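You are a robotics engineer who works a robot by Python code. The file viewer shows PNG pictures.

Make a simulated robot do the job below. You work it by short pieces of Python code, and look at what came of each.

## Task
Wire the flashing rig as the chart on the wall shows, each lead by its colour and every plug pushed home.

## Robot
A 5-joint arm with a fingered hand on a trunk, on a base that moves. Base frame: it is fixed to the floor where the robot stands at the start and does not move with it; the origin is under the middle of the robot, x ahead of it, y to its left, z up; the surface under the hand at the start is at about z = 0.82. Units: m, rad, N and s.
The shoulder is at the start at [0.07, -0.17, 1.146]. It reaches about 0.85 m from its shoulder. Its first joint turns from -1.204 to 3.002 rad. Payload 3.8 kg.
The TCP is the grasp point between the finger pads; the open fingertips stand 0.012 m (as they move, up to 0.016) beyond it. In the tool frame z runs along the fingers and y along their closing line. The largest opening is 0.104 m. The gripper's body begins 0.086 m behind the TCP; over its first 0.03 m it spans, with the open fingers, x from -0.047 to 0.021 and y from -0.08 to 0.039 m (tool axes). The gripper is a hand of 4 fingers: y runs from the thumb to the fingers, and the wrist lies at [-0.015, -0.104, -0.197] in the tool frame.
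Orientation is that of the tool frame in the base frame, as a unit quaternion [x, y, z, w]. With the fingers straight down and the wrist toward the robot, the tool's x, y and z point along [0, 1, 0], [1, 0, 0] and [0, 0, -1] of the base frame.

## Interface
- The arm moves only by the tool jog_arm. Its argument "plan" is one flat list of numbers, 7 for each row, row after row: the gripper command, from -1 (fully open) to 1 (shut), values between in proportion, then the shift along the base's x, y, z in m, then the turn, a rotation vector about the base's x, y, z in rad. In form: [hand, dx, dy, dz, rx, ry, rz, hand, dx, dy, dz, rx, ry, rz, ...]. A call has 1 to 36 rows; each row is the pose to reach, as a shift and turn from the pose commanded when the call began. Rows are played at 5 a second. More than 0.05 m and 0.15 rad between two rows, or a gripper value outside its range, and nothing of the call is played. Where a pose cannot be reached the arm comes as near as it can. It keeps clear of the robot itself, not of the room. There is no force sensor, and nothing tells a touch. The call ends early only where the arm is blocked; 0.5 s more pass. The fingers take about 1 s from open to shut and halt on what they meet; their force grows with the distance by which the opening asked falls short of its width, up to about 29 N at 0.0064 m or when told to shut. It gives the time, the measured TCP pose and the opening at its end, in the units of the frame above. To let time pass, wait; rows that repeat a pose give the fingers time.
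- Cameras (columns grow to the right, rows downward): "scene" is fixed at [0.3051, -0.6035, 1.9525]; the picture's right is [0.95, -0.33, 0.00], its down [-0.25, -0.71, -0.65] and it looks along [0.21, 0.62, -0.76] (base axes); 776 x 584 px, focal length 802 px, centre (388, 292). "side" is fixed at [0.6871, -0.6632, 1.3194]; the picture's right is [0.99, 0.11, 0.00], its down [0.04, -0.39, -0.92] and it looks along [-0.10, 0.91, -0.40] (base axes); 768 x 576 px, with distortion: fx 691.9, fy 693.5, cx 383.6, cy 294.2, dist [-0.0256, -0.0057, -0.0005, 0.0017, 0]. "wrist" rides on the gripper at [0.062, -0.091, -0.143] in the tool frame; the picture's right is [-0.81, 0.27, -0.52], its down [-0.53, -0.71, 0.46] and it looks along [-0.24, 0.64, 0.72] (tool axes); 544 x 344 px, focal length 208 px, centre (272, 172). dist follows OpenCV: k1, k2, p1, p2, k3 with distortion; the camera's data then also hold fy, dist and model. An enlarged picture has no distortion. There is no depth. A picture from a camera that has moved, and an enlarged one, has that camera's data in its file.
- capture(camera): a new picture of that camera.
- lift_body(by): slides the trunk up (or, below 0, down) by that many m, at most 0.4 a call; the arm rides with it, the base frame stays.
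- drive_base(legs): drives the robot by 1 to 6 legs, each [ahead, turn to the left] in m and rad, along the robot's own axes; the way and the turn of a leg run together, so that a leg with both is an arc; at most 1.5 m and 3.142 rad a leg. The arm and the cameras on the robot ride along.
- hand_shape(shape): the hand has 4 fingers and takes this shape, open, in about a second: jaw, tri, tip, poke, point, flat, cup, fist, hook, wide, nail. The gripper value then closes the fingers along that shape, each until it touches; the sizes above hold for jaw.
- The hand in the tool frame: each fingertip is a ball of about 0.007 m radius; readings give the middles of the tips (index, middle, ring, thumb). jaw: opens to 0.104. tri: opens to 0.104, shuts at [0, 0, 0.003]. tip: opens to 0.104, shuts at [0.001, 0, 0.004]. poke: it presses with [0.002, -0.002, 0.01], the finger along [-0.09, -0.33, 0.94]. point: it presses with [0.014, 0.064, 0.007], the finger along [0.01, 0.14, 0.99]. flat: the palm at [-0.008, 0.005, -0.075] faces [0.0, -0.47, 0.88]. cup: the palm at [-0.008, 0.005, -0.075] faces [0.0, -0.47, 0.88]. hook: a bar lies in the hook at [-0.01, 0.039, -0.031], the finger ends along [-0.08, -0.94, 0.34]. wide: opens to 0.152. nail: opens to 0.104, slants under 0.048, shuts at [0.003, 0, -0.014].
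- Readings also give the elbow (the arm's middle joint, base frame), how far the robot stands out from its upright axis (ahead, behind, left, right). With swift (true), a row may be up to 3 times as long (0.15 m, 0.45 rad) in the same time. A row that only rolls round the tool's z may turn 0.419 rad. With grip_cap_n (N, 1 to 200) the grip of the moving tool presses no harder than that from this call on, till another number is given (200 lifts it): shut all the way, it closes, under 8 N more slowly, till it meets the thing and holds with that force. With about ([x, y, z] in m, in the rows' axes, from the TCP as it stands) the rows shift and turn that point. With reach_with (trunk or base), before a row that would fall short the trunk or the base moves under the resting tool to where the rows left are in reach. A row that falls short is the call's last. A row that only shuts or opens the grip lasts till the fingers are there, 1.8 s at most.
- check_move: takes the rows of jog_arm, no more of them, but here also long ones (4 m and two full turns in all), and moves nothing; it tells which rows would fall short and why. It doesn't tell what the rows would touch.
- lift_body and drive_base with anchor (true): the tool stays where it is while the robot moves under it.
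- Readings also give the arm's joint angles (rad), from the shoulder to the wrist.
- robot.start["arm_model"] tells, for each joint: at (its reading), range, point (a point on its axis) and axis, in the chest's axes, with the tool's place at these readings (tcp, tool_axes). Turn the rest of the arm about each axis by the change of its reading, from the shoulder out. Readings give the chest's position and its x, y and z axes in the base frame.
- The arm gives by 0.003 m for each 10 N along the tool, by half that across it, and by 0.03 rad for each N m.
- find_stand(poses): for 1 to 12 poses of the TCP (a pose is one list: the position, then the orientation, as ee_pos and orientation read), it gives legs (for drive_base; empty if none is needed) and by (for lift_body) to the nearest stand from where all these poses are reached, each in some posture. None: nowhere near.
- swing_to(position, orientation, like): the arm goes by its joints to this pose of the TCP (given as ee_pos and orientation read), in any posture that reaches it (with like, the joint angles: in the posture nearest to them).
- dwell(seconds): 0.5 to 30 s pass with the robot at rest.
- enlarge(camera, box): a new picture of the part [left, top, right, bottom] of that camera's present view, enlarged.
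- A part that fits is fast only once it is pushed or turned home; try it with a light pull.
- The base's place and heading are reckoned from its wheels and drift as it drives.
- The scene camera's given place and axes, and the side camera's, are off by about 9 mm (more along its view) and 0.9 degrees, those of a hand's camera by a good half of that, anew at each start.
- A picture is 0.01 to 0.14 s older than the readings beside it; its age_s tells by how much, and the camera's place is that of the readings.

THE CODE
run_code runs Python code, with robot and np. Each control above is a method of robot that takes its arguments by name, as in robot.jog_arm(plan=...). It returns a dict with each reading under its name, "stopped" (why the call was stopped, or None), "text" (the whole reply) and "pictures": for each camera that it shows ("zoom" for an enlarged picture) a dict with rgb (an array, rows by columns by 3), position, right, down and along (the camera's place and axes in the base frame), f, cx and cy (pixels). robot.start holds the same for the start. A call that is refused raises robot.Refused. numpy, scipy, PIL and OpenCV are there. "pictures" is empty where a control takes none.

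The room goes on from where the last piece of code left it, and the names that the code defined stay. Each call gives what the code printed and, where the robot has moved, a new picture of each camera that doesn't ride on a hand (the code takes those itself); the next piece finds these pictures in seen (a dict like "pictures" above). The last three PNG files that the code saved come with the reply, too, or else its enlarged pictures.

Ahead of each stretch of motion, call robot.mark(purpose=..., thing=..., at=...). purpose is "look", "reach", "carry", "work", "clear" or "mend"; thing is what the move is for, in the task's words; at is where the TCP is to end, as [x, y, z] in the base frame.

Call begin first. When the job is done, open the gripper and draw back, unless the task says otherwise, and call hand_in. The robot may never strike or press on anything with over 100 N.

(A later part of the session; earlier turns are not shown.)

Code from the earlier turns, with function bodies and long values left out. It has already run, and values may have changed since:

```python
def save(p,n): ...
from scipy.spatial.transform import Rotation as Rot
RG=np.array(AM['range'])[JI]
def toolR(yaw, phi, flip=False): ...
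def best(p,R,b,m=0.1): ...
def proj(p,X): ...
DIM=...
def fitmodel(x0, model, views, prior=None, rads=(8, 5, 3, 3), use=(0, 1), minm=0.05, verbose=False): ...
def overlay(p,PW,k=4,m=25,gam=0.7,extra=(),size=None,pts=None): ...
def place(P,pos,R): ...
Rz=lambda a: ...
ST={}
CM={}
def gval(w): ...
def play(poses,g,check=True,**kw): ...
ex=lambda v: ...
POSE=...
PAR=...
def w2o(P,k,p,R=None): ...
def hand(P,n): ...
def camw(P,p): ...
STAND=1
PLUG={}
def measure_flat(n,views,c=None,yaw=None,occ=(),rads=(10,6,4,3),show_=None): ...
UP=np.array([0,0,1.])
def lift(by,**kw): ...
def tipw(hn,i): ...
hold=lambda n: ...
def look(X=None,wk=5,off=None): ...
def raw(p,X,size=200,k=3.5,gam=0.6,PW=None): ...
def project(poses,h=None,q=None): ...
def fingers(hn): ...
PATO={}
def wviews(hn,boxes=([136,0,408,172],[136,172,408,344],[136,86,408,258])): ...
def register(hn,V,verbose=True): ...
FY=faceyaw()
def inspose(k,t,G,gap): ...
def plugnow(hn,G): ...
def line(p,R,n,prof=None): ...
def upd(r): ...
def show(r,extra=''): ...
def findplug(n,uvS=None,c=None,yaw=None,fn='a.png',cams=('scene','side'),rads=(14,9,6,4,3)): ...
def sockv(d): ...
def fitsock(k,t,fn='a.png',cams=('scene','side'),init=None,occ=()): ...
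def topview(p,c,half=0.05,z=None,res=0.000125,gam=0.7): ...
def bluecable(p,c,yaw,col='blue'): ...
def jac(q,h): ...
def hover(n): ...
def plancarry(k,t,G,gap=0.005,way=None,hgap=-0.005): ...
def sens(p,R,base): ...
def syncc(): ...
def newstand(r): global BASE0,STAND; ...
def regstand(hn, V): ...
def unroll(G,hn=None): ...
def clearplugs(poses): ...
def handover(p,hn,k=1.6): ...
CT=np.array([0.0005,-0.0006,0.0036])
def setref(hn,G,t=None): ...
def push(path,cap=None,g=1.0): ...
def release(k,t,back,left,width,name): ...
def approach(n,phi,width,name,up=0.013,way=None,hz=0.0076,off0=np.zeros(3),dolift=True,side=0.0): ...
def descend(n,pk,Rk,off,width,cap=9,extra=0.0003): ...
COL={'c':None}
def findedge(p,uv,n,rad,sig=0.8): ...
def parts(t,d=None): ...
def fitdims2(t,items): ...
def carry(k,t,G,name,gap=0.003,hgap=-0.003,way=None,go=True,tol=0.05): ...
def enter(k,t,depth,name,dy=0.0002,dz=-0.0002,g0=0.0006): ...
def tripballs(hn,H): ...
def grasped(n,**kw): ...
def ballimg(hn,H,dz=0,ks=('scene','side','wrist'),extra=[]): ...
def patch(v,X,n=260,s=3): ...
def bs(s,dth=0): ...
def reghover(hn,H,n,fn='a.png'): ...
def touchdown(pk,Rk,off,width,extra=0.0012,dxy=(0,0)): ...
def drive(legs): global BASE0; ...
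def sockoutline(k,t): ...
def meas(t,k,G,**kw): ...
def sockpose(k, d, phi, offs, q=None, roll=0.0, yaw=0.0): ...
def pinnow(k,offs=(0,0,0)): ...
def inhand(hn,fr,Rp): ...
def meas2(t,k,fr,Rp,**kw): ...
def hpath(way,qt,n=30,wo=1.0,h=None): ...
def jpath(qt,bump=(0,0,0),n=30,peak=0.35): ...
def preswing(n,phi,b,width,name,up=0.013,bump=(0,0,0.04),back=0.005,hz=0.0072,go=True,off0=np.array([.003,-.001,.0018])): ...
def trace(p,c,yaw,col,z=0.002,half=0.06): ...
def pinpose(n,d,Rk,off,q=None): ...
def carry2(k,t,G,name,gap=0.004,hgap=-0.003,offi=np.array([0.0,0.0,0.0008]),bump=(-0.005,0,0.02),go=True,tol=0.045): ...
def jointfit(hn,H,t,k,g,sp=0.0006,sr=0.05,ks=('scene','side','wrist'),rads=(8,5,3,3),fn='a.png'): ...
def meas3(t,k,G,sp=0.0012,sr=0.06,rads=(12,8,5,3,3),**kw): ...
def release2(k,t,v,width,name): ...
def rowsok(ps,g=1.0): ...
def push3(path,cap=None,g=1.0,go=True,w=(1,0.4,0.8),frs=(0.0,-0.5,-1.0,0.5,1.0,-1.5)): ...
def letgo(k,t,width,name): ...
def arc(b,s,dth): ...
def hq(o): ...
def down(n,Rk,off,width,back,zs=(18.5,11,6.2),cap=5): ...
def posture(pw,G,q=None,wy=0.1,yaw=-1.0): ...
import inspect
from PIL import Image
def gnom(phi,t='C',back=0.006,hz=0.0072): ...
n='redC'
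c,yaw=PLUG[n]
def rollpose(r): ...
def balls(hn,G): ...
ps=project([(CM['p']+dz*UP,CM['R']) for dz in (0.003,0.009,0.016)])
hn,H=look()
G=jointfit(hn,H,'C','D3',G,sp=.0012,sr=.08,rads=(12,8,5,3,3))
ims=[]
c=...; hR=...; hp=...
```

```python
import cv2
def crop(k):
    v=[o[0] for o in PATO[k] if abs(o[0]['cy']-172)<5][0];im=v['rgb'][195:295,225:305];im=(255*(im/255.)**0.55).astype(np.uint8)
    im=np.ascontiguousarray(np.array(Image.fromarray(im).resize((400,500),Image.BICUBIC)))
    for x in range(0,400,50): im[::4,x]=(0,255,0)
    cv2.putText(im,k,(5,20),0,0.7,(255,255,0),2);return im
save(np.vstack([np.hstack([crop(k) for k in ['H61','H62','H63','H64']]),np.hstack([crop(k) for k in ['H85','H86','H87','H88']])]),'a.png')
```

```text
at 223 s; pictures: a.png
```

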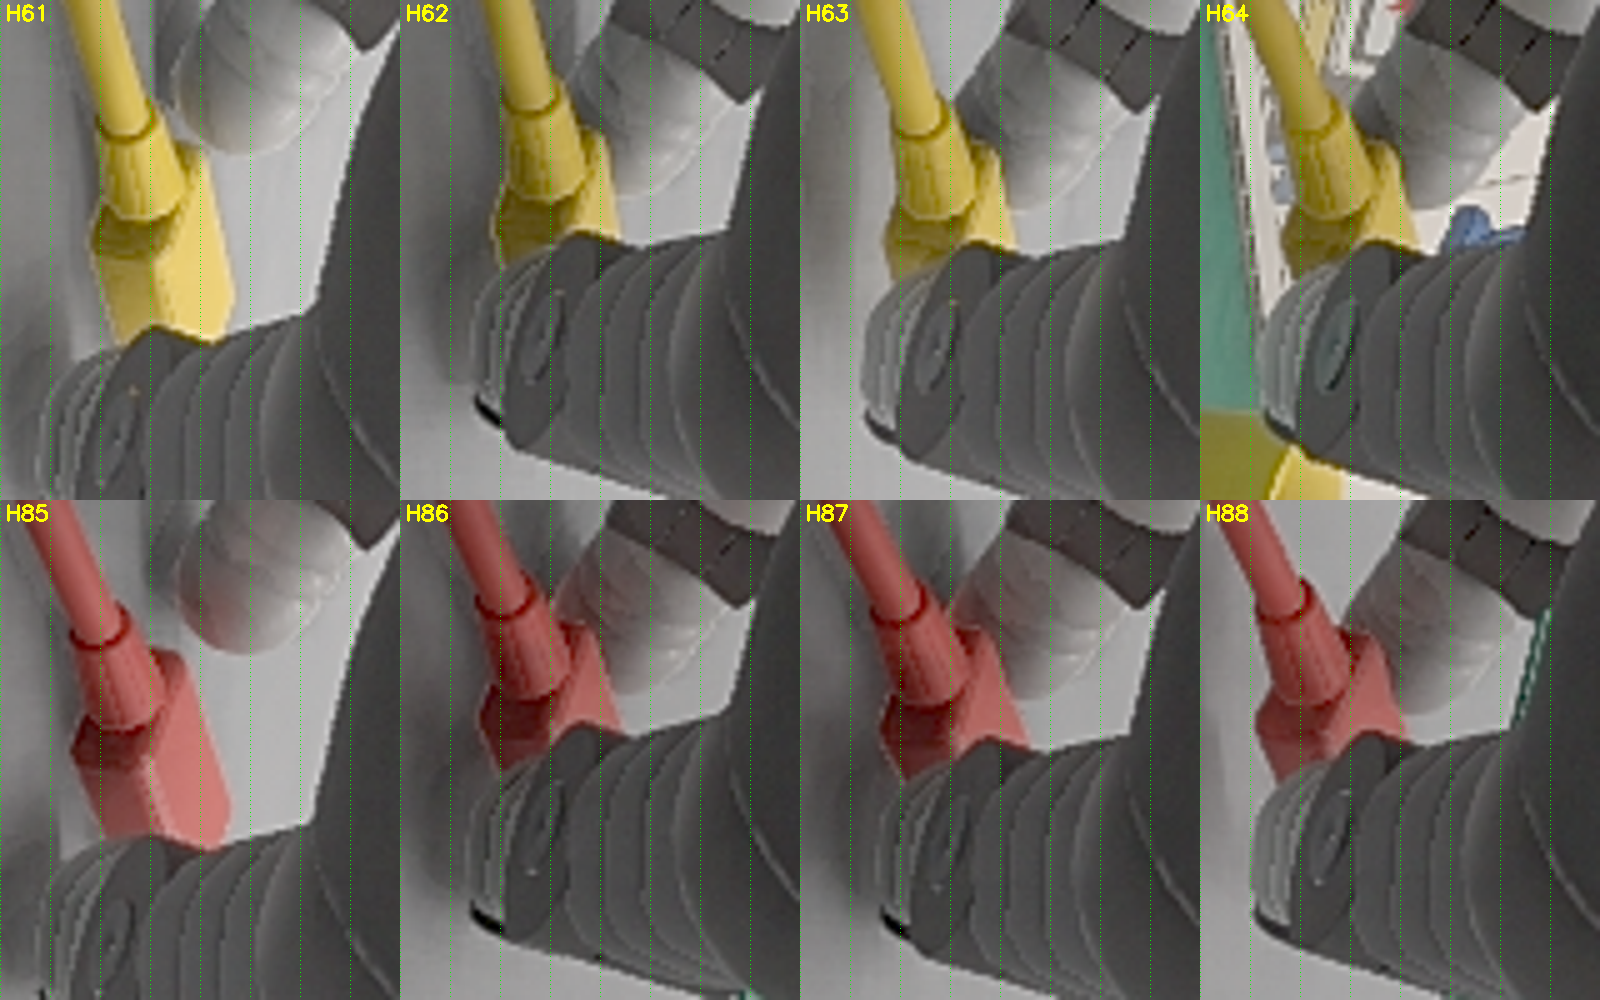

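```python
play(hold(1),1.0,grip_cap_n=13)
hn,H=look();H['V']=wviews(hn);register(hn,H['V'])
G=jointfit(hn,H,'C','D3',G,sp=.0012,sr=.08,rads=(12,8,5,3,3))
print('plug z',(plugnow(hn,G)[0][2]-PAR['z0'][0])*1e3,balls(hn,G),ST['r']['fingertips'])
hp,hR=hand(PAR,hn);save(np.hstack([raw(H[k],hp+hR@CT,200,3) for k in('scene','side')]),'b.png')
save(np.hstack([crop(k) for k in ['H63','H88',hn]]),'c.png')
```

```text
t 224.8 p [0.5311, -0.0622, 0.8436] gap 0.0 q [-0.264  0.911  1.663 -1.883  1.04 ] h 0.1252 chest off [0.7 0.2 0. ] stopped None err mm [-1.2 -0.6 -0.3] rot [-0.0012  0.0039  0.0004]
register H89 15 u range 3304 4166 rms px 0.05 dp mm [0.39 0.02 0.81] dr [-0.0001 -0.0028  0.0001]
n [(0, 0, 5), (0, 2, 0), (1, 0, 60), (2, 0, 3), (2, 2, 0)] med 0.15
in-hand change [ 0.18 -1.08 -1.58] [-0.173  0.104 -0.014] n [ 0.4   0.06 -1.85] [-0.     -0.0156  0.0003] pinch [-19.6  -1.3   7.2]
>> tip along -208.78 left -7.68 up -35.64 | front along -208.87 left -1.21 up -34.98 | rpy [-0.011  0.102 -1.557]
hand-cmd mm [-0.8 -0.6 -2.1]
plug z 9.930232135668792 [[-19.0, 5.7, 6.9], [-19.6, -7.7, 7.8]] [[0.0007, 0.0063, 0.0048], [-0.0095, -0.0047, -0.0478], [-0.0253, -0.0073, -0.0545], [-0.0002, -0.0069, 0.0027]]
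at 225 s; pictures: scene, side, a.png, b.png, c.png
```

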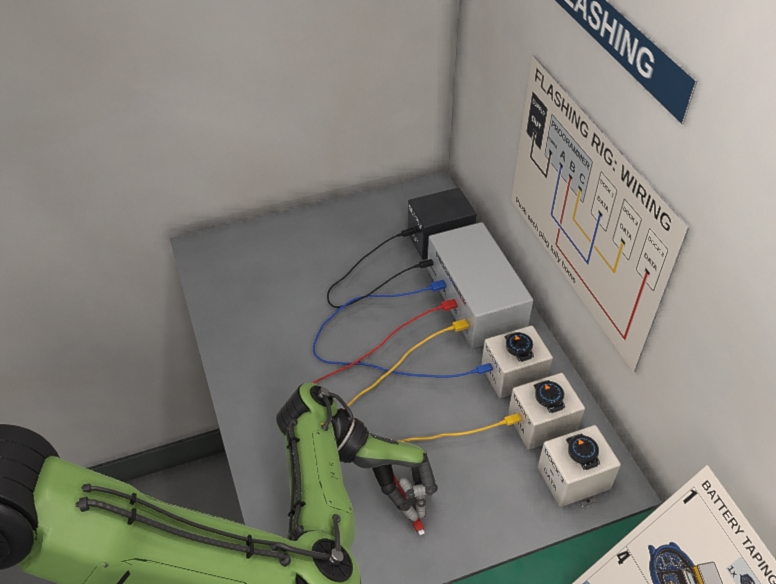

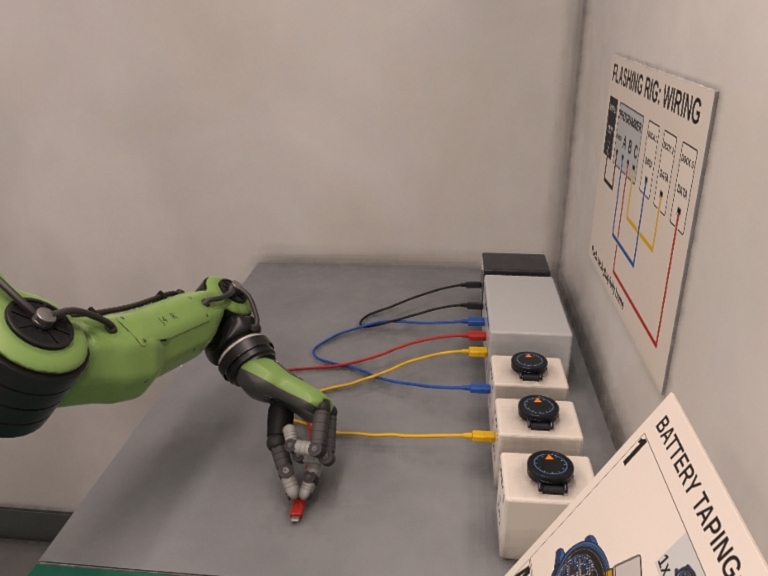

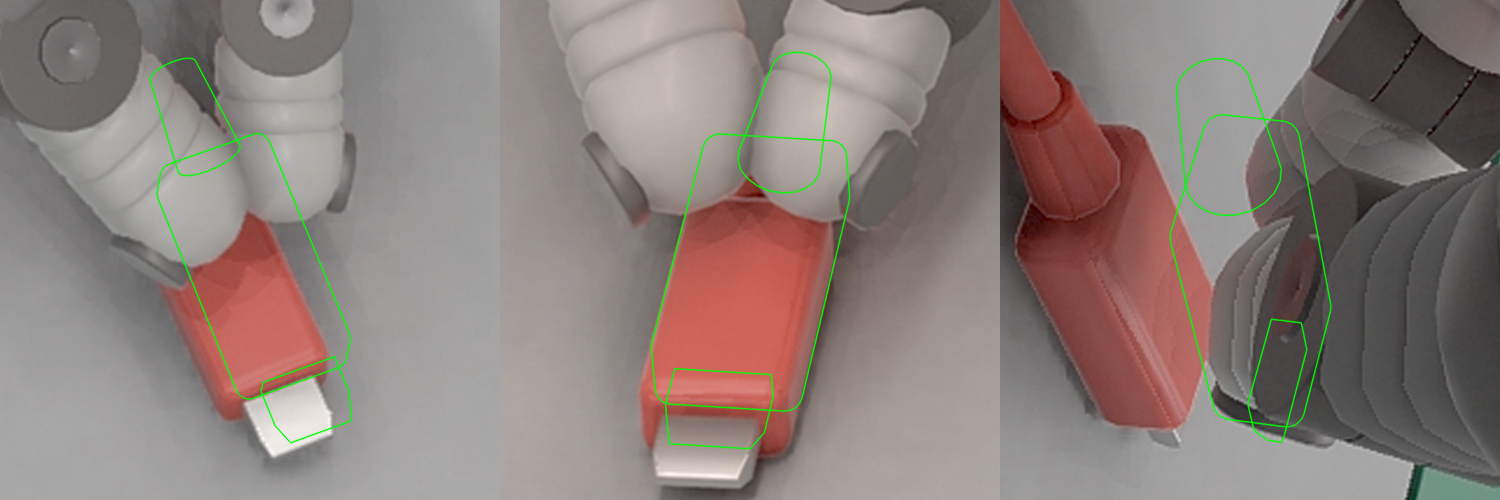

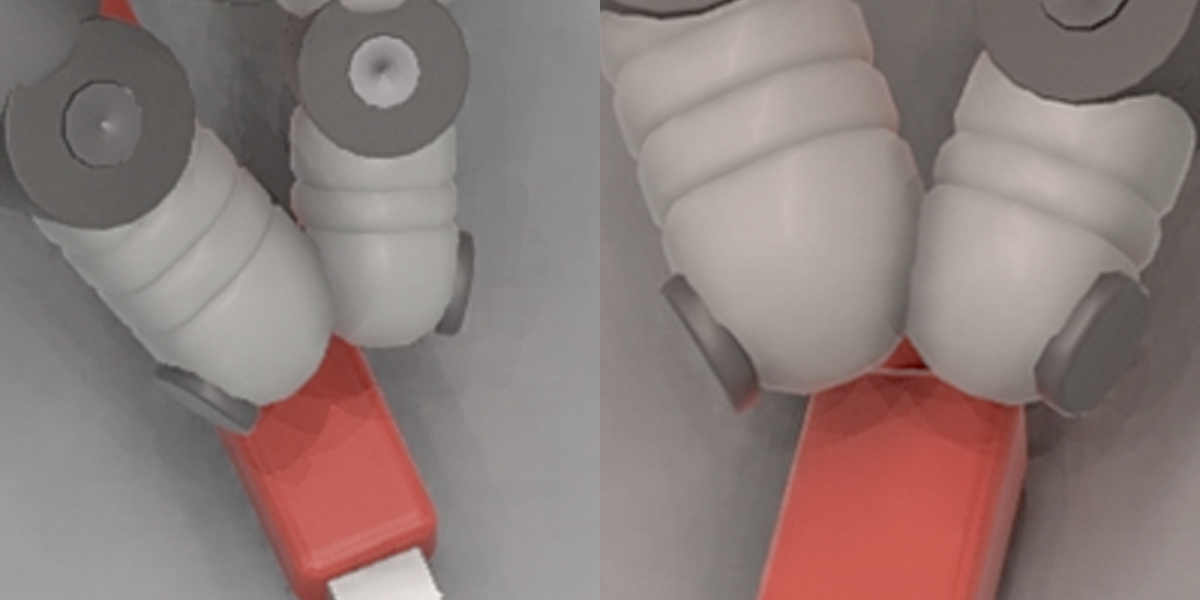

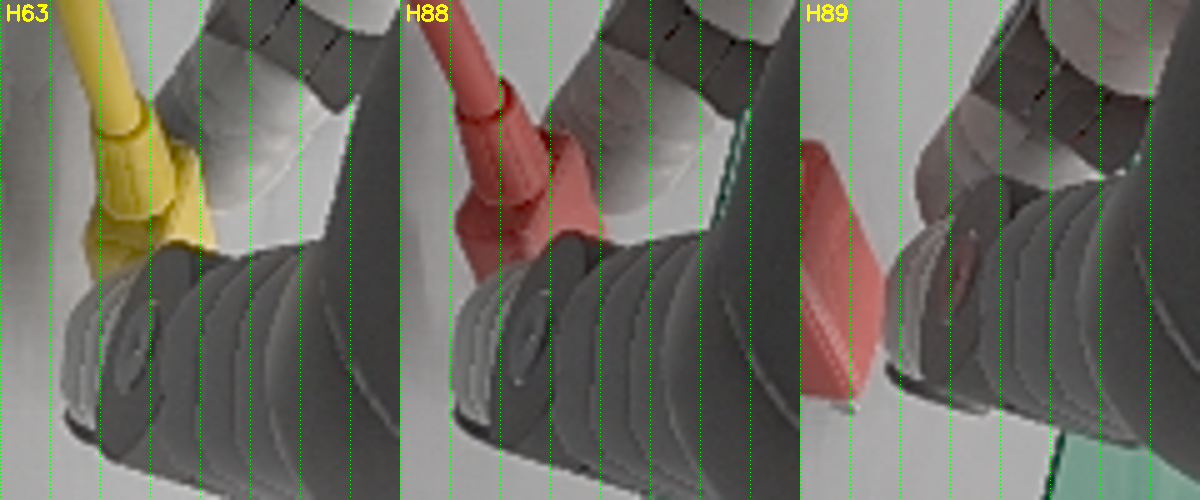

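```python
hn,H=look();H['V']=wviews(hn);register(hn,H['V'])
c0=np.array([0.5335,-0.0865,0.8235]);yaw0=-1.54
oc=fingers(hn);P_=parts('C');V=[H[k] for k in('scene','side','wrist')];C_=[camw(PAR,v) for v in V]
def model(x,i):
    R=Rz(yaw0+x[2]);c=c0+[x[0],x[1],x[3]];return C_[i],place(P_,c+R@[DIM['C']['L']/2,0,0],R),oc
x=fitmodel(np.zeros(4),model,V,prior=lambda x:x/np.array([.005,.005,.2,.0005]),rads=(30,20,12,8,5,3,3),use=(0,2),minm=0.03,verbose=True)
print(x);save(np.hstack([overlay(C_[i],model(x,i)[1],gam=0.55) for i in range(3)]),'a.png')
```

```text
register H90 15 u range 3304 4166 rms px 0.05 dp mm [0.39 0.02 0.81] dr [-0.0002 -0.0028  0.0001]
n [(0, 0, 52), (1, 0, 85), (1, 2, 1), (2, 0, 70), (2, 2, 27)] med 0.62
[ 0.0008  0.0011  0.0391 -0.0004]
at 225 s; pictures: a.png
```

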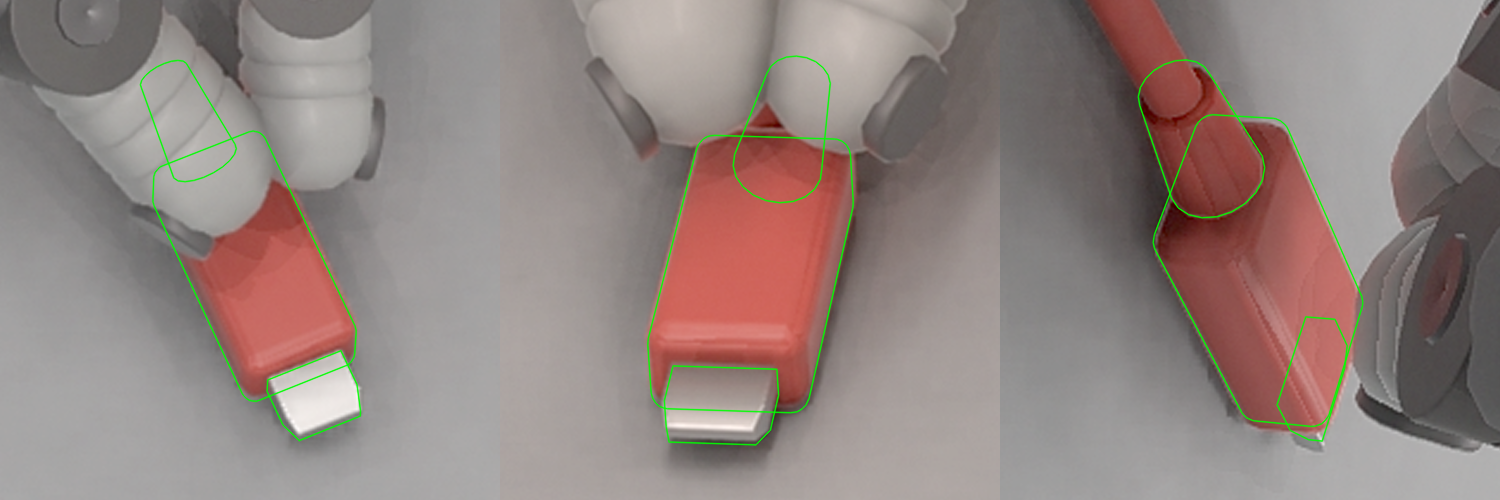

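```python
print(measure_flat(n,V[:2],c0+[x[0],x[1],0],yaw0+x[2],occ=oc,rads=(6,4,3)))
def pickr(phi,roll,back=0.0065,hz=0.0072):
    c,yaw=PLUG[n];pin=c-back*np.array([np.cos(yaw),np.sin(yaw),0]);pin[2]=PAR['z0'][0]+hz
    R=Rz(yaw)@ex([roll,0,0])@toolR(0,phi);return w2o(PAR,STAND,pin-R@CT,R)
for phi in (0.85,0.88,0.9,0.92):
    for roll in (0,0.02,0.035):
        o=best(*pickr(phi,roll),ST['base'],0.0)
        g=gnom(phi);g=(g[0],g[1]@ex([-roll,0,0]));o2=best(*inspose('D3','C',g,-0.004),ST['base'],0.03)
        print(phi,roll,hq(o),'|',hq(o2))
```

```text
(array([ 0.5344, -0.0851,  0.8235]), np.float64(-1.5144907123785905))
0.85 0 0.111 q1 -0.21 q4 1.62 q6 -1.91 | 0.232 q1 -0.29 q4 0.54 q6  0.48
0.85 0.02 0.103 q1 -0.23 q4 1.64 q6 -1.93 | 0.232 q1 -0.27 q4 0.50 q6  0.52
0.85 0.035 0.098 q1 -0.23 q4 1.66 q6 -1.94 | 0.232 q1 -0.26 q4 0.48 q6  0.55
0.88 0 0.097 q1 -0.21 q4 1.64 q6 -1.95 | 0.238 q1 -0.23 q4 0.47 q6  0.52
0.88 0.02 0.089 q1 -0.22 q4 1.66 q6 -1.97 | 0.238 q1 -0.22 q4 0.43 q6  0.55
0.88 0.035 0.084 q1 -0.22 q4 1.68 q6 -1.98 | 0.237 q1 -0.20 q4 0.41 q6  0.58
0.9 0 0.087 q1 -0.20 q4 1.65 q6 -1.98 | 0.242 q1 -0.20 q4 0.42 q6  0.54
0.9 0.02 0.080 q1 -0.21 q4 1.68 q6 -2.00 | 0.241 q1 -0.18 q4 0.39 q6  0.58
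0.9 0.035                                 | 0.240 q1 -0.16 q4 0.36 q6  0.61
0.92 0                                 | 0.245 q1 -0.16 q4 0.37 q6  0.57
0.92 0.02                                 | 0.244 q1 -0.14 q4 0.33 q6  0.61
0.92 0.035                                 | 0.243 q1 -0.13 q4 0.31 q6  0.63
at 225 s; pictures: none, as the robot has not moved
```

```python
PHI=0.865;ROLL=0.03;WID=0.0195
pk,Rk=pickr(PHI,ROLL,hz=0.008);o=best(pk,Rk,ST['base'],0.0);print(hq(o));dh=o['h']-ST['h'];offn=np.array([0.0002,0.0001,0.0013])
# hover pose in the lowered-trunk posture, kept off the wrist's limit
h0=ST['h'];ST['h']=o['h'];ph_,Rh_=pinpose(n,(-6.5,-0.6,20),Rk,offn);print(pinpose.q.round(3),pinpose.er.round(3));ST['h']=h0
tgt=(ph_-dh*UP,Rh_)
ps=project(line(tgt[0],tgt[1],3)[:-1])+[tgt];print(rowsok(ps,gval(WID)),((tgt[0]-CM['p'])*1e3).round(1),dh)
```

```text
0.093 q1 -0.23 q4 1.66 q6 -1.96
[-0.232  0.937  1.693 -1.987  0.948] [ 0.006 -0.018  0.009]
(True, 'every row is in reach\nfingertips at the last pose, as now bent (base frame): [[0.536, -0.063, 0.869], [0.522, ') [-2.3  1.5 29. ] -0.031773139298709716
at 225 s; pictures: scene, side
```

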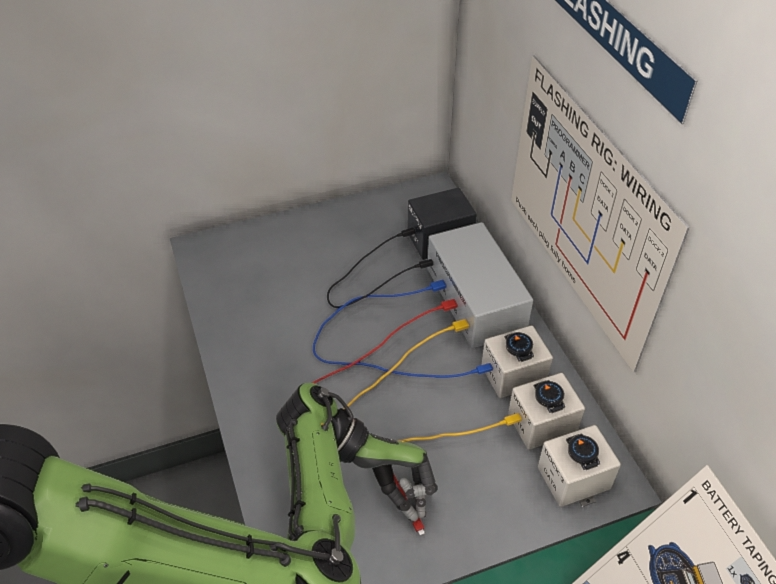

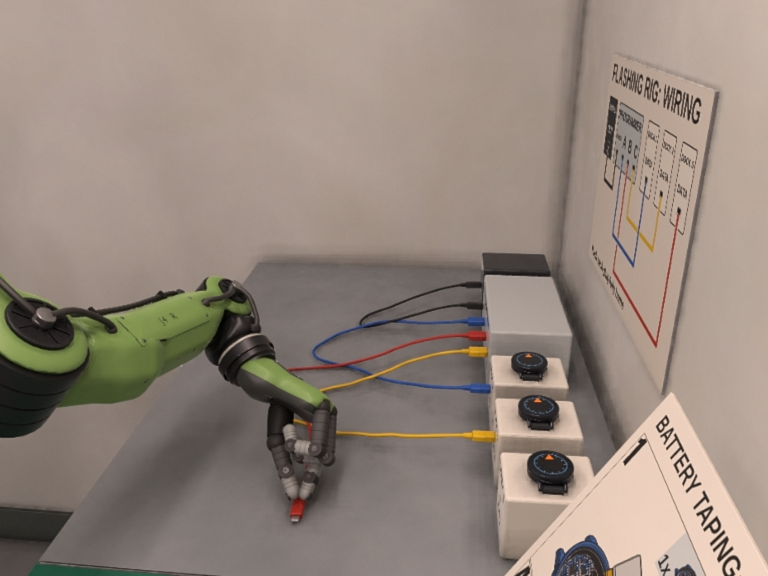

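```python
robot.mark(purpose='mend',thing='narrow red plug',at=pk.tolist())
play(ps,gval(WID),grip_cap_n=5)
lift(dh)
hn,H=look();H['V']=wviews(hn);register(hn,H['V']);off=reghover(hn,H,n)
c,yaw=PLUG[n];hp,hR=hand(PAR,hn);print('CT in plug',((hp+hR@CT-c)@Rz(yaw)*1e3).round(1),ST['r']['fingertips'])
```

```text
t 225.9 p [0.5304, -0.0603, 0.8746] gap 0.0189 q [-0.222  0.934  1.688 -1.991  0.939] h 0.1252 chest off [0.7 0.2 0. ] stopped None err mm [ 0.5 -0.2  1.7] rot [ 0.0006  0.0036 -0.0023]
t 227.0 p [0.5296, -0.0596, 0.8417] gap 0.0189 q [-0.223  0.934  1.688 -1.99   0.941] h 0.0951 chest off [-0.2 -0.2  0. ] stopped None err mm [-0.3  0.5  0.6] rot [ 0.002   0.0037 -0.0054]
register H91 13 u range 3304 4166 rms px 0.05 dp mm [-0.29 -0.7   0.46] dr [-0.0022 -0.0018 -0.0015]
n [(0, 0, 76), (0, 2, 25)] med 0.26
n [-0.32 -0.55  0.68] [-0.0006 -0.0005 -0.0021]
hand-cmd mm [-0.7 -0.1  1.3] [ 0.0014  0.0032 -0.0075]
Traceback (most recent call last):
  File "code208", line 5, in <module>
    hn,H=look();H['V']=wviews(hn);register(hn,H['V']);off=reghover(hn,H,n)
                                                          ~~~~~~~~^^^^^^^^
  File "code103", line 14, in reghover
    save(ballimg(hn,H,extra=PW),fn);return off
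         ~~~~~~~^^^^^^^^^^^^^^^
  File "code96", line 3, in ballimg
    return np.hstack([overlay(camw(PAR,H[k]),[b+np.array([0,0,dz]) for b in balls(hn)]+extra) for k in ks])
                                                                            ~~~~~^^^^
TypeError: balls() missing 1 required positional argument: 'G'
at 227 s; pictures: scene, side, 1101_zoom.png, 1102_zoom.png, 1103_zoom.png
```

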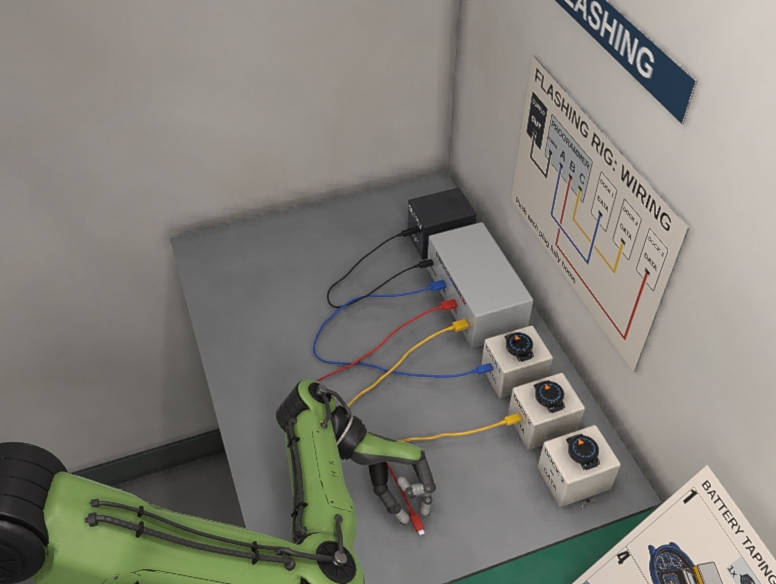

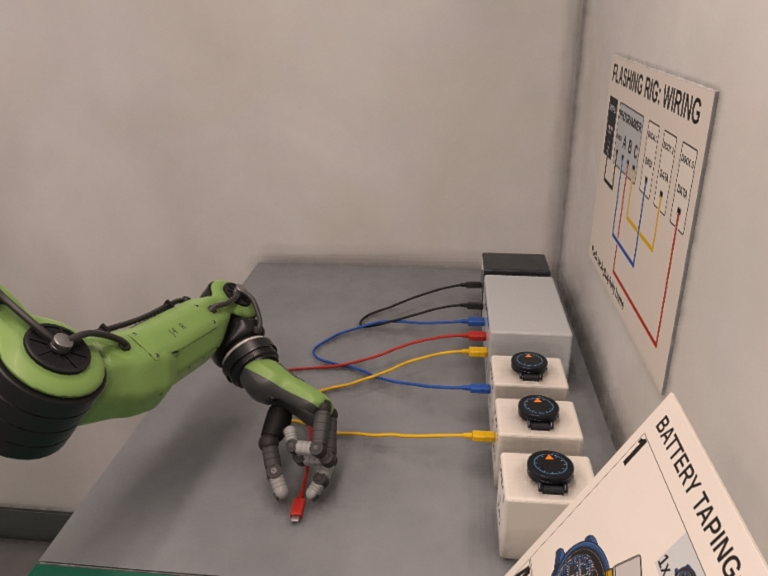

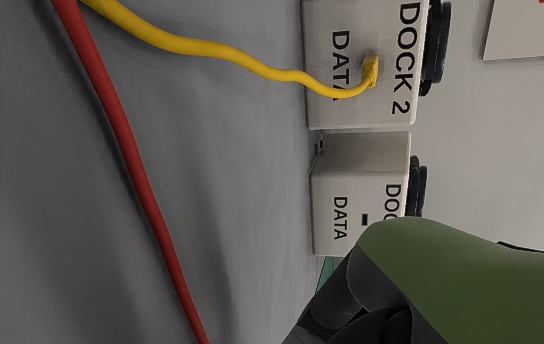

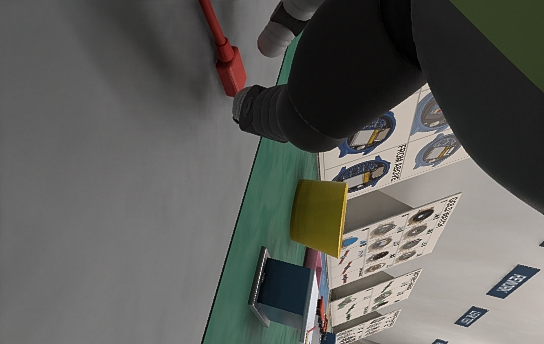

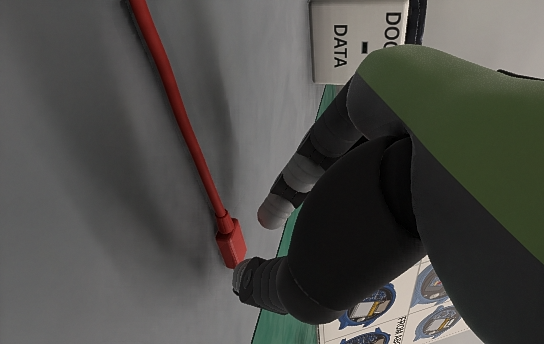

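```python
ballsP=balls;wcrop=crop
import types
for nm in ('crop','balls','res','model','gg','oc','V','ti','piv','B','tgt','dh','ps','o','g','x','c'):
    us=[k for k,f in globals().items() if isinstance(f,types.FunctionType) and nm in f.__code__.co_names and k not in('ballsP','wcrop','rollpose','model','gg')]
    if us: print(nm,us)
_s=np.random.RandomState(0).randn(400,3);_s/=np.linalg.norm(_s,axis=1)[:,None]
def balls(hn): return [tipw(hn,0)+0.007*_s,tipw(hn,3)+0.0078*_s]
off=reghover(hn,H,n)
c,yaw=PLUG[n];hp,hR=hand(PAR,hn);print('CT in plug',((hp+hR@CT-c)@Rz(yaw)*1e3).round(1),ST['r']['fingertips'])
```

```text
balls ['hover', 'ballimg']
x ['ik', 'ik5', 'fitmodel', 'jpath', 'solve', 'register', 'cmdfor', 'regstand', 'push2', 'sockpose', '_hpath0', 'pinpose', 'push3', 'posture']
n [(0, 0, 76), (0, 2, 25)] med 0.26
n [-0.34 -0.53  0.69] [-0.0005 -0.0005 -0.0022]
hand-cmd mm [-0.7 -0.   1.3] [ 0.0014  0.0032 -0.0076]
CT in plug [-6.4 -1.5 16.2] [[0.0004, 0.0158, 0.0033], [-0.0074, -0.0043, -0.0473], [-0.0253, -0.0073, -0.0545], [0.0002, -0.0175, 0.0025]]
at 227 s; pictures: a.png
```

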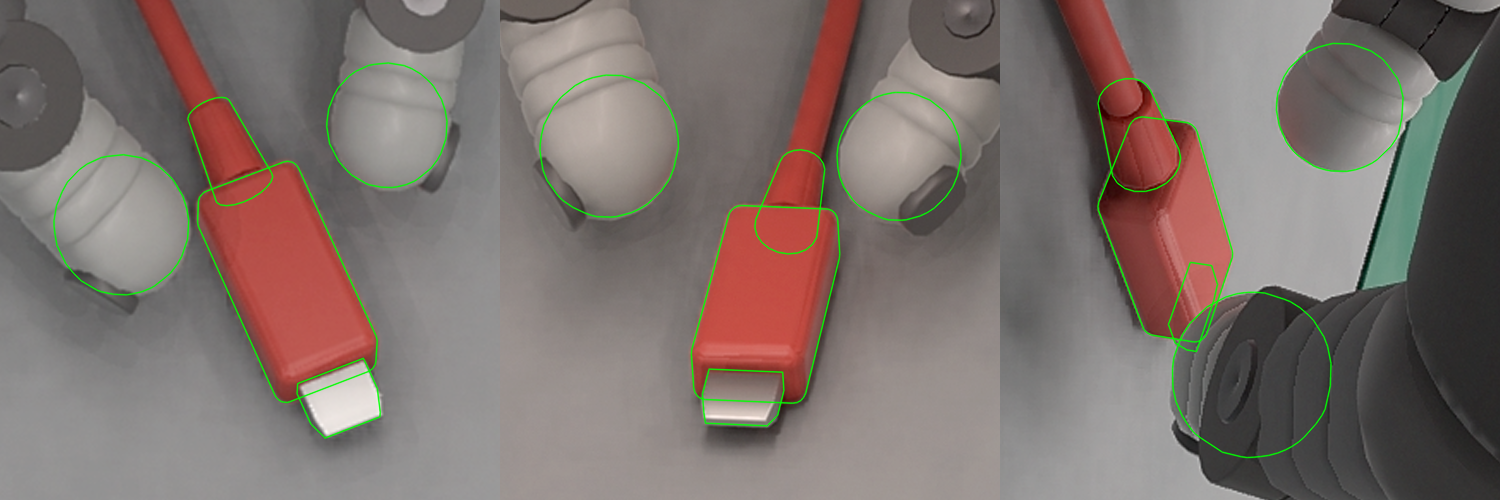

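```python
off=np.array([-0.0004,0.0001,0.0013])
ps=[pinpose(n,d,Rk,off) for d in ((-6.5,-0.6,14),(-6.5,-0.4,9.5),(-6.5,-0.4,7.4))];print(pinpose.er.round(3),pinpose.q.round(2))
play(ps,gval(WID))
hn,H=look();H['V']=wviews(hn);register(hn,H['V']);o_=reghover(hn,H,n)
c,yaw=PLUG[n];hp,hR=hand(PAR,hn);print('CT in plug',((hp+hR@CT-c)@Rz(yaw)*1e3).round(1),ST['r']['fingertips'],'roll,pitch,yaw',Rot.from_matrix(Rz(-yaw)@hR@toolR(0,PHI).T).as_euler('xyz').round(3))
save(np.hstack([wcrop(k) for k in ['H61','H85',hn]]),'c.png')
```

```text
Traceback (most recent call last):
  File "code210", line 3, in <module>
    ps=[pinpose(n,d,Rk,off) for d in ((-6.5,-0.6,14),(-6.5,-0.4,9.5),(-6.5,-0.4,7.4))];print(pinpose.er.round(3),pinpose.q.round(2))
        ~~~~~~~^^^^^^^^^^^^
  File "code137", line 6, in pinpose
    q=least_squares(f,ST['q'] if q is None else q,bounds=(RG[:,0]+.02,RG[:,1]-.02),xtol=1e-12,ftol=1e-12,gtol=1e-14).x
      ~~~~~~~~~~~~~^^^^^^^^^^^^^^^^^^^^^^^^^^^^^^^^^^^^^^^^^^^^^^^^^^^^^^^^^^^^^^^^^^^^^^^^^^^^^^^^^^^^^^^^^^^^^^^^^
ValueError: Initial guess is outside of provided bounds
at 227 s; pictures: none, as the robot has not moved
```

```python
qc=np.clip(ST['q'],RG[:,0]+.025,RG[:,1]-.025)
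ps=[pinpose(n,d,Rk,off,q=qc) for d in ((-6.5,-0.6,14),(-6.5,-0.4,9.5),(-6.5,-0.4,7.4))];print(pinpose.er.round(3),pinpose.q.round(2))
play(ps,gval(WID))
hn,H=look();H['V']=wviews(hn);register(hn,H['V']);o_=reghover(hn,H,n)
c,yaw=PLUG[n];hp,hR=hand(PAR,hn);print('CT in plug',((hp+hR@CT-c)@Rz(yaw)*1e3).round(1),ST['r']['fingertips'],'roll,pitch,yaw',Rot.from_matrix(Rz(-yaw)@hR@toolR(0,PHI).T).as_euler('xyz').round(3))
save(np.hstack([wcrop(k) for k in ['H61','H85',hn]]),'c.png')
```

```text
[-0.001  0.006 -0.   ] [-0.23  0.92  1.66 -1.95  0.97]
t 227.9 p [0.5312, -0.0592, 0.8303] gap 0.0195 q [-0.223  0.918  1.66  -1.951  0.963] h 0.0952 chest off [-0.4 -0.1  0.1] stopped None err mm [0.4 0.9 1.7] rot [-0.0025 -0.0034  0.0001]
register H92 11 u range 3304 4086 rms px 0.06 dp mm [-0.33 -1.43 -0.4 ] dr [ 0.0017  0.0005 -0.003 ]
n [(0, 0, 42), (0, 2, 25)] med 0.23
n [-0.06 -1.53 -0.55] [ 0.0022 -0.     -0.0027]
hand-cmd mm [ 0.4 -0.6  1.2] [-0.0003 -0.0034 -0.0026]
CT in plug [-5.7  0.3  3.5] [[0.0004, 0.0158, 0.0033], [-0.0074, -0.0043, -0.0473], [-0.0253, -0.0073, -0.0545], [-0.0015, -0.0172, 0.0021]] roll,pitch,yaw [ 0.032  0.006 -0.003]
at 228 s; pictures: scene, side, a.png, c.png
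```

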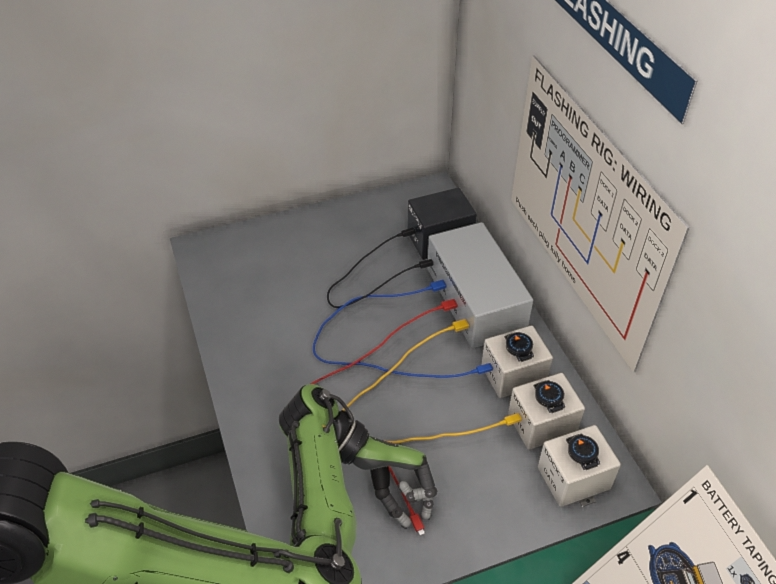

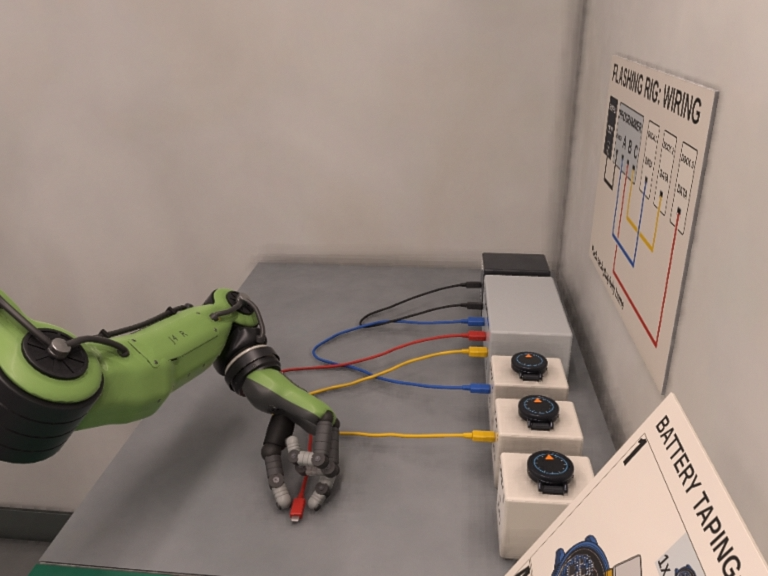

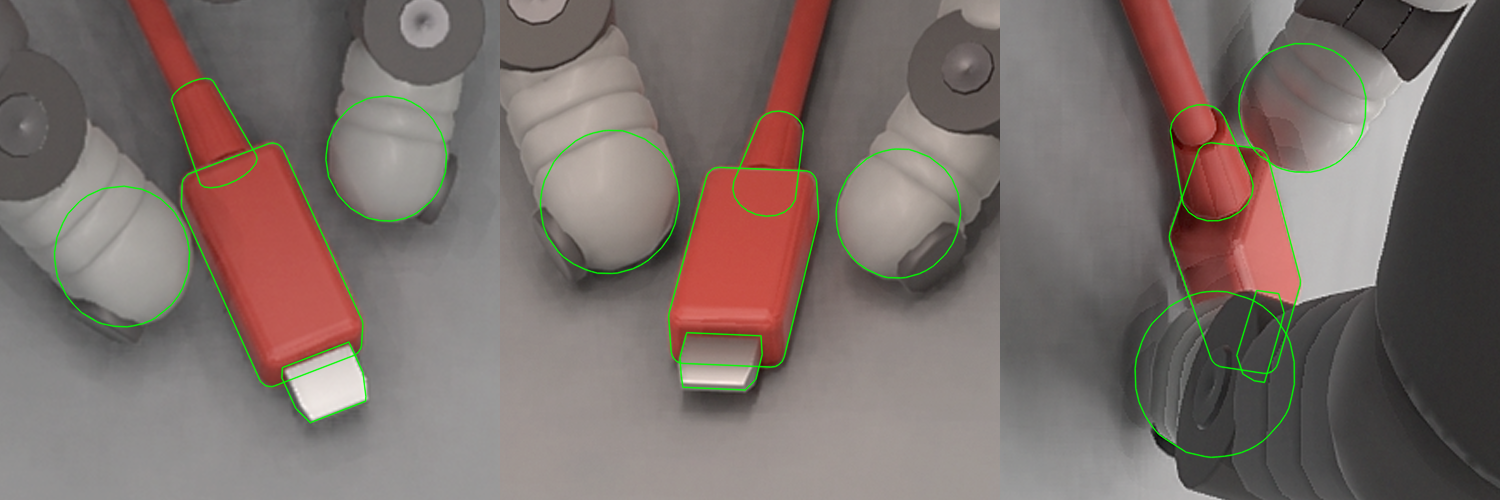

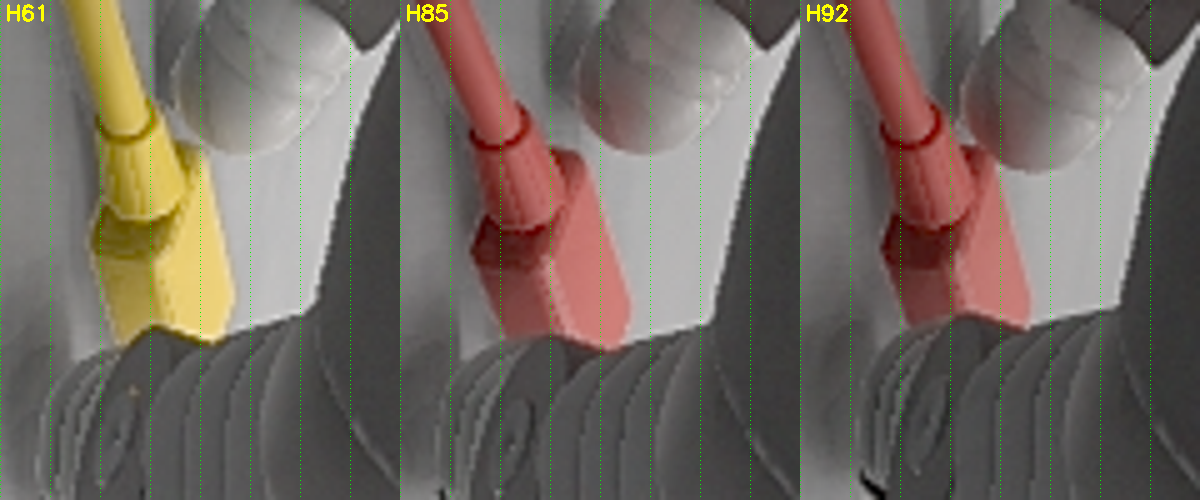

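```python
for i in list(range(37,52))+list(range(62,71)):
    k='H%d'%i
    if k in POSE:
        T=np.array(POSE[k]['tips']);hp,hR=hand(PAR,k);pin=hp+hR@CT
        sk='D1' if i<52 else 'D2';d=(pin-PAR['X'+sk])@Rz(FY)*1e3
        cp,cR=POSE[k]['cm']
        print(k,(T[[0,3]]*1e3).round(1).tolist(),'dist %.1f'%(np.linalg.norm(T[0]-T[3])*1e3),'CT-sock',d.round(1),'rpy',Rot.from_matrix(hR@toolR(0,0.85).T).as_euler('xyz').round(3),'cm',(cp*1e3).round(1))
print([k for k in POSE['H92']])
```

```text
H37 [[0.6, 17.8, 4.0], [0.3, -17.4, 3.3]] dist 35.2 CT-sock [-188.1   56.9  -38. ] rpy [ 0.003 -0.102 -1.46 ] cm [545.8 183.8 825.6]
H38 [[-1.1, 13.0, 5.1], [-0.4, -12.2, 4.5]] dist 25.2 CT-sock [-189.1   58.4  -36.8] rpy [ 0.003 -0.1   -1.463] cm [545.8 183.8 825.6]
H39 [[1.2, 12.4, 4.9], [-0.5, -11.6, 2.8]] dist 24.2 CT-sock [-189.9   57.5  -25.5] rpy [ 0.021 -0.119 -1.467] cm [545.8 183.8 839.6]
H40 [[1.2, 12.4, 4.9], [1.4, -12.8, 2.8]] dist 25.3 CT-sock [-225.5  -94.6   84.1] rpy [ 0.027 -0.123 -1.463] cm [516.5  30.5 950.8]
H41 [[1.2, 12.4, 4.9], [0.3, -11.9, 2.1]] dist 24.5 CT-sock [-29.8   0.5   3.4] rpy [-0.024  0.01   0.055] cm [706.6 135.1 870.5]
H42 [[1.2, 12.4, 4.9], [0.3, -11.9, 2.1]] dist 24.5 CT-sock [-23.4  -1.3   4.8] rpy [ 0.018 -0.005  0.052] cm [713.  133.5 871.5]
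H43 [[1.0, 10.0, 4.0], [0.8, -9.1, 1.5]] dist 19.3 CT-sock [-17.8   0.1   4.3] rpy [ 0.035 -0.037  0.05 ] cm [717.6 133.9 870.5]
H44 [[1.0, 10.0, 4.0], [1.4, -7.9, 1.5]] dist 18.1 CT-sock [-15.3   0.8   3.6] rpy [ 0.034 -0.046  0.04 ] cm [721.2 133.  870.2]
H45 [[2.5, 10.0, 4.7], [0.9, -7.4, 1.8]] dist 17.7 CT-sock [-14.7  -1.9   4.6] rpy [ 0.037 -0.044  0.043] cm [722.8 130.3 870.2]
H46 [[3.6, 9.5, 5.1], [0.9, -7.4, 1.8]] dist 17.4 CT-sock [-13.7  -2.7   2.5] rpy [ 0.13  -0.068 -0.008] cm [725.8 129.7 869. ]
H47 [[3.6, 9.5, 5.1], [3.3, -6.6, 1.4]] dist 16.5 CT-sock [-8.9 -2.   2.2] rpy [ 0.14  -0.067 -0.044] cm [729.8 129.1 869.7]
H48 [[-0.4, 18.7, 4.2], [-0.1, -19.3, 2.7]] dist 38.0 CT-sock [-34.2  -0.7   0.8] rpy [0.025 0.061 0.027] cm [701.1 134.  866.7]
H49 [[1.6, 7.4, 4.0], [0.9, -8.5, 2.9]] dist 16.0 CT-sock [-34.4  -1.1  -1.5] rpy [0.048 0.06  0.025] cm [701.9 133.5 866.1]
H50 [[2.3, 6.2, 4.5], [2.3, -8.0, 2.5]] dist 14.3 CT-sock [-29.9  -0.3  -1.3] rpy [0.053 0.03  0.027] cm [709.9 132.1 867.3]
H51 [[0.6, 19.4, 4.0], [0.3, -21.5, 3.3]] dist 40.9 CT-sock [-262.2  128.   -21.1] rpy [ 0.013  0.039 -1.083] cm [468.2 252.3 845.8]
H62 [[-0.2, 13.6, 5.7], [0.6, -11.7, 4.0]] dist 25.4 CT-sock [-301.9  210.6  -37.2] rpy [ 0.002 -0.043 -1.063] cm [429.5 228.9 827.7]
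H63 [[0.8, 11.9, 4.7], [0.3, -11.1, 3.3]] dist 23.0 CT-sock [-301.7  208.7  -27.8] rpy [ 0.019 -0.049 -1.05 ] cm [429.5 228.9 840.7]
H64 [[0.8, 11.9, 4.7], [0.3, -11.1, 3.3]] dist 23.0 CT-sock [-320.8 -136.    92.2] rpy [ 0.021 -0.052 -1.321] cm [ 424.7 -117.1  958.1]
H65 [[0.4, 12.8, 4.8], [0.5, -11.4, 3.3]] dist 24.2 CT-sock [-29.4  -1.2   2.7] rpy [0.018 0.035 0.082] cm [706.3  30.9 871. ]
H66 [[0.4, 12.8, 4.8], [0.2, -10.2, 2.9]] dist 23.1 CT-sock [-27.3  -2.8   5.2] rpy [0.007 0.027 0.087] cm [708.7  29.4 873.2]
H67 [[0.4, 12.8, 4.8], [1.0, -8.6, 3.6]] dist 21.4 CT-sock [-23.3  -2.2   5.4] rpy [ 0.003 -0.002  0.079] cm [714.7  28.7 872.8]
H68 [[0.6, 12.6, 4.6], [1.9, -8.1, 2.4]] dist 20.9 CT-sock [-18.6  -3.    3.9] rpy [ 0.005 -0.039  0.068] cm [720.7  27.6 871.4]
H69 [[0.6, 12.6, 4.6], [1.9, -8.1, 2.4]] dist 20.9 CT-sock [-16.4  -3.4   5.3] rpy [ 0.004 -0.055  0.067] cm [724.2  26.8 872. ]
H70 [[0.6, 20.0, 4.0], [0.3, -20.8, 3.3]] dist 40.8 CT-sock [-166.3  -55.6  -21.3] rpy [ 0.026 -0.025 -0.974] cm [573.3 -27.2 844.7]
['p', 'R', 'tips', 'gap', 'stand', 'cm']
at 228 s; pictures: none, as the robot has not moved
```

```python
off=np.array([0.0003,-0.0004,0.0012])
pk,Rk=pickr(0.878,0.008,hz=0.0085)
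ps=[pinpose(n,(-6.0,-0.2,8.6),Rk,off,q=qc)];print(pinpose.er.round(3),pinpose.q.round(2),((ps[0][0]-CM['p'])*1e3).round(1))
play(ps,gval(WID))
hn,H=look();H['V']=wviews(hn);register(hn,H['V']);o_=reghover(hn,H,n)
c,yaw=PLUG[n];hp,hR=hand(PAR,hn);print('CT in plug',((hp+hR@CT-c)@Rz(yaw)*1e3).round(1),ST['r']['fingertips'],'roll,pitch,yaw',Rot.from_matrix(Rz(-yaw)@hR@toolR(0,0.878).T).as_euler('xyz').round(3))
save(np.hstack([wcrop(k) for k in ['H85','H91','H92',hn]]),'c.png')
```

```text
[-0.     0.001 -0.   ] [-0.21  0.91  1.65 -1.96  0.93] [-0.4  0.1  1.2]
t 228.6 p [0.5286, -0.0604, 0.8306] gap 0.0189 q [-0.208  0.911  1.648 -1.96   0.927] h 0.095 chest off [ 0.  -0.2  0. ] stopped None err mm [-1.8 -0.3  0.8] rot [-0.0015  0.0013 -0.0005]
register H93 11 u range 3304 4086 rms px 0.07 dp mm [ 0.99 -0.29  0.01] dr [ 0.0004 -0.0002 -0.0001]
n [(0, 0, 40), (0, 2, 26)] med 0.24
n [ 1.63  0.04 -0.36] [ 0.0009 -0.0017 -0.0025]
hand-cmd mm [-0.1 -0.3  0.4] [-0.0006 -0.0004 -0.0029]
CT in plug [-6.1 -0.6  4. ] [[0.0007, 0.0171, 0.0039], [-0.0074, -0.0043, -0.0473], [-0.0253, -0.0073, -0.0545], [-0.0001, -0.0164, 0.0035]] roll,pitch,yaw [ 0.008 -0.    -0.003]
at 229 s; pictures: scene, side, a.png, c.png
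```

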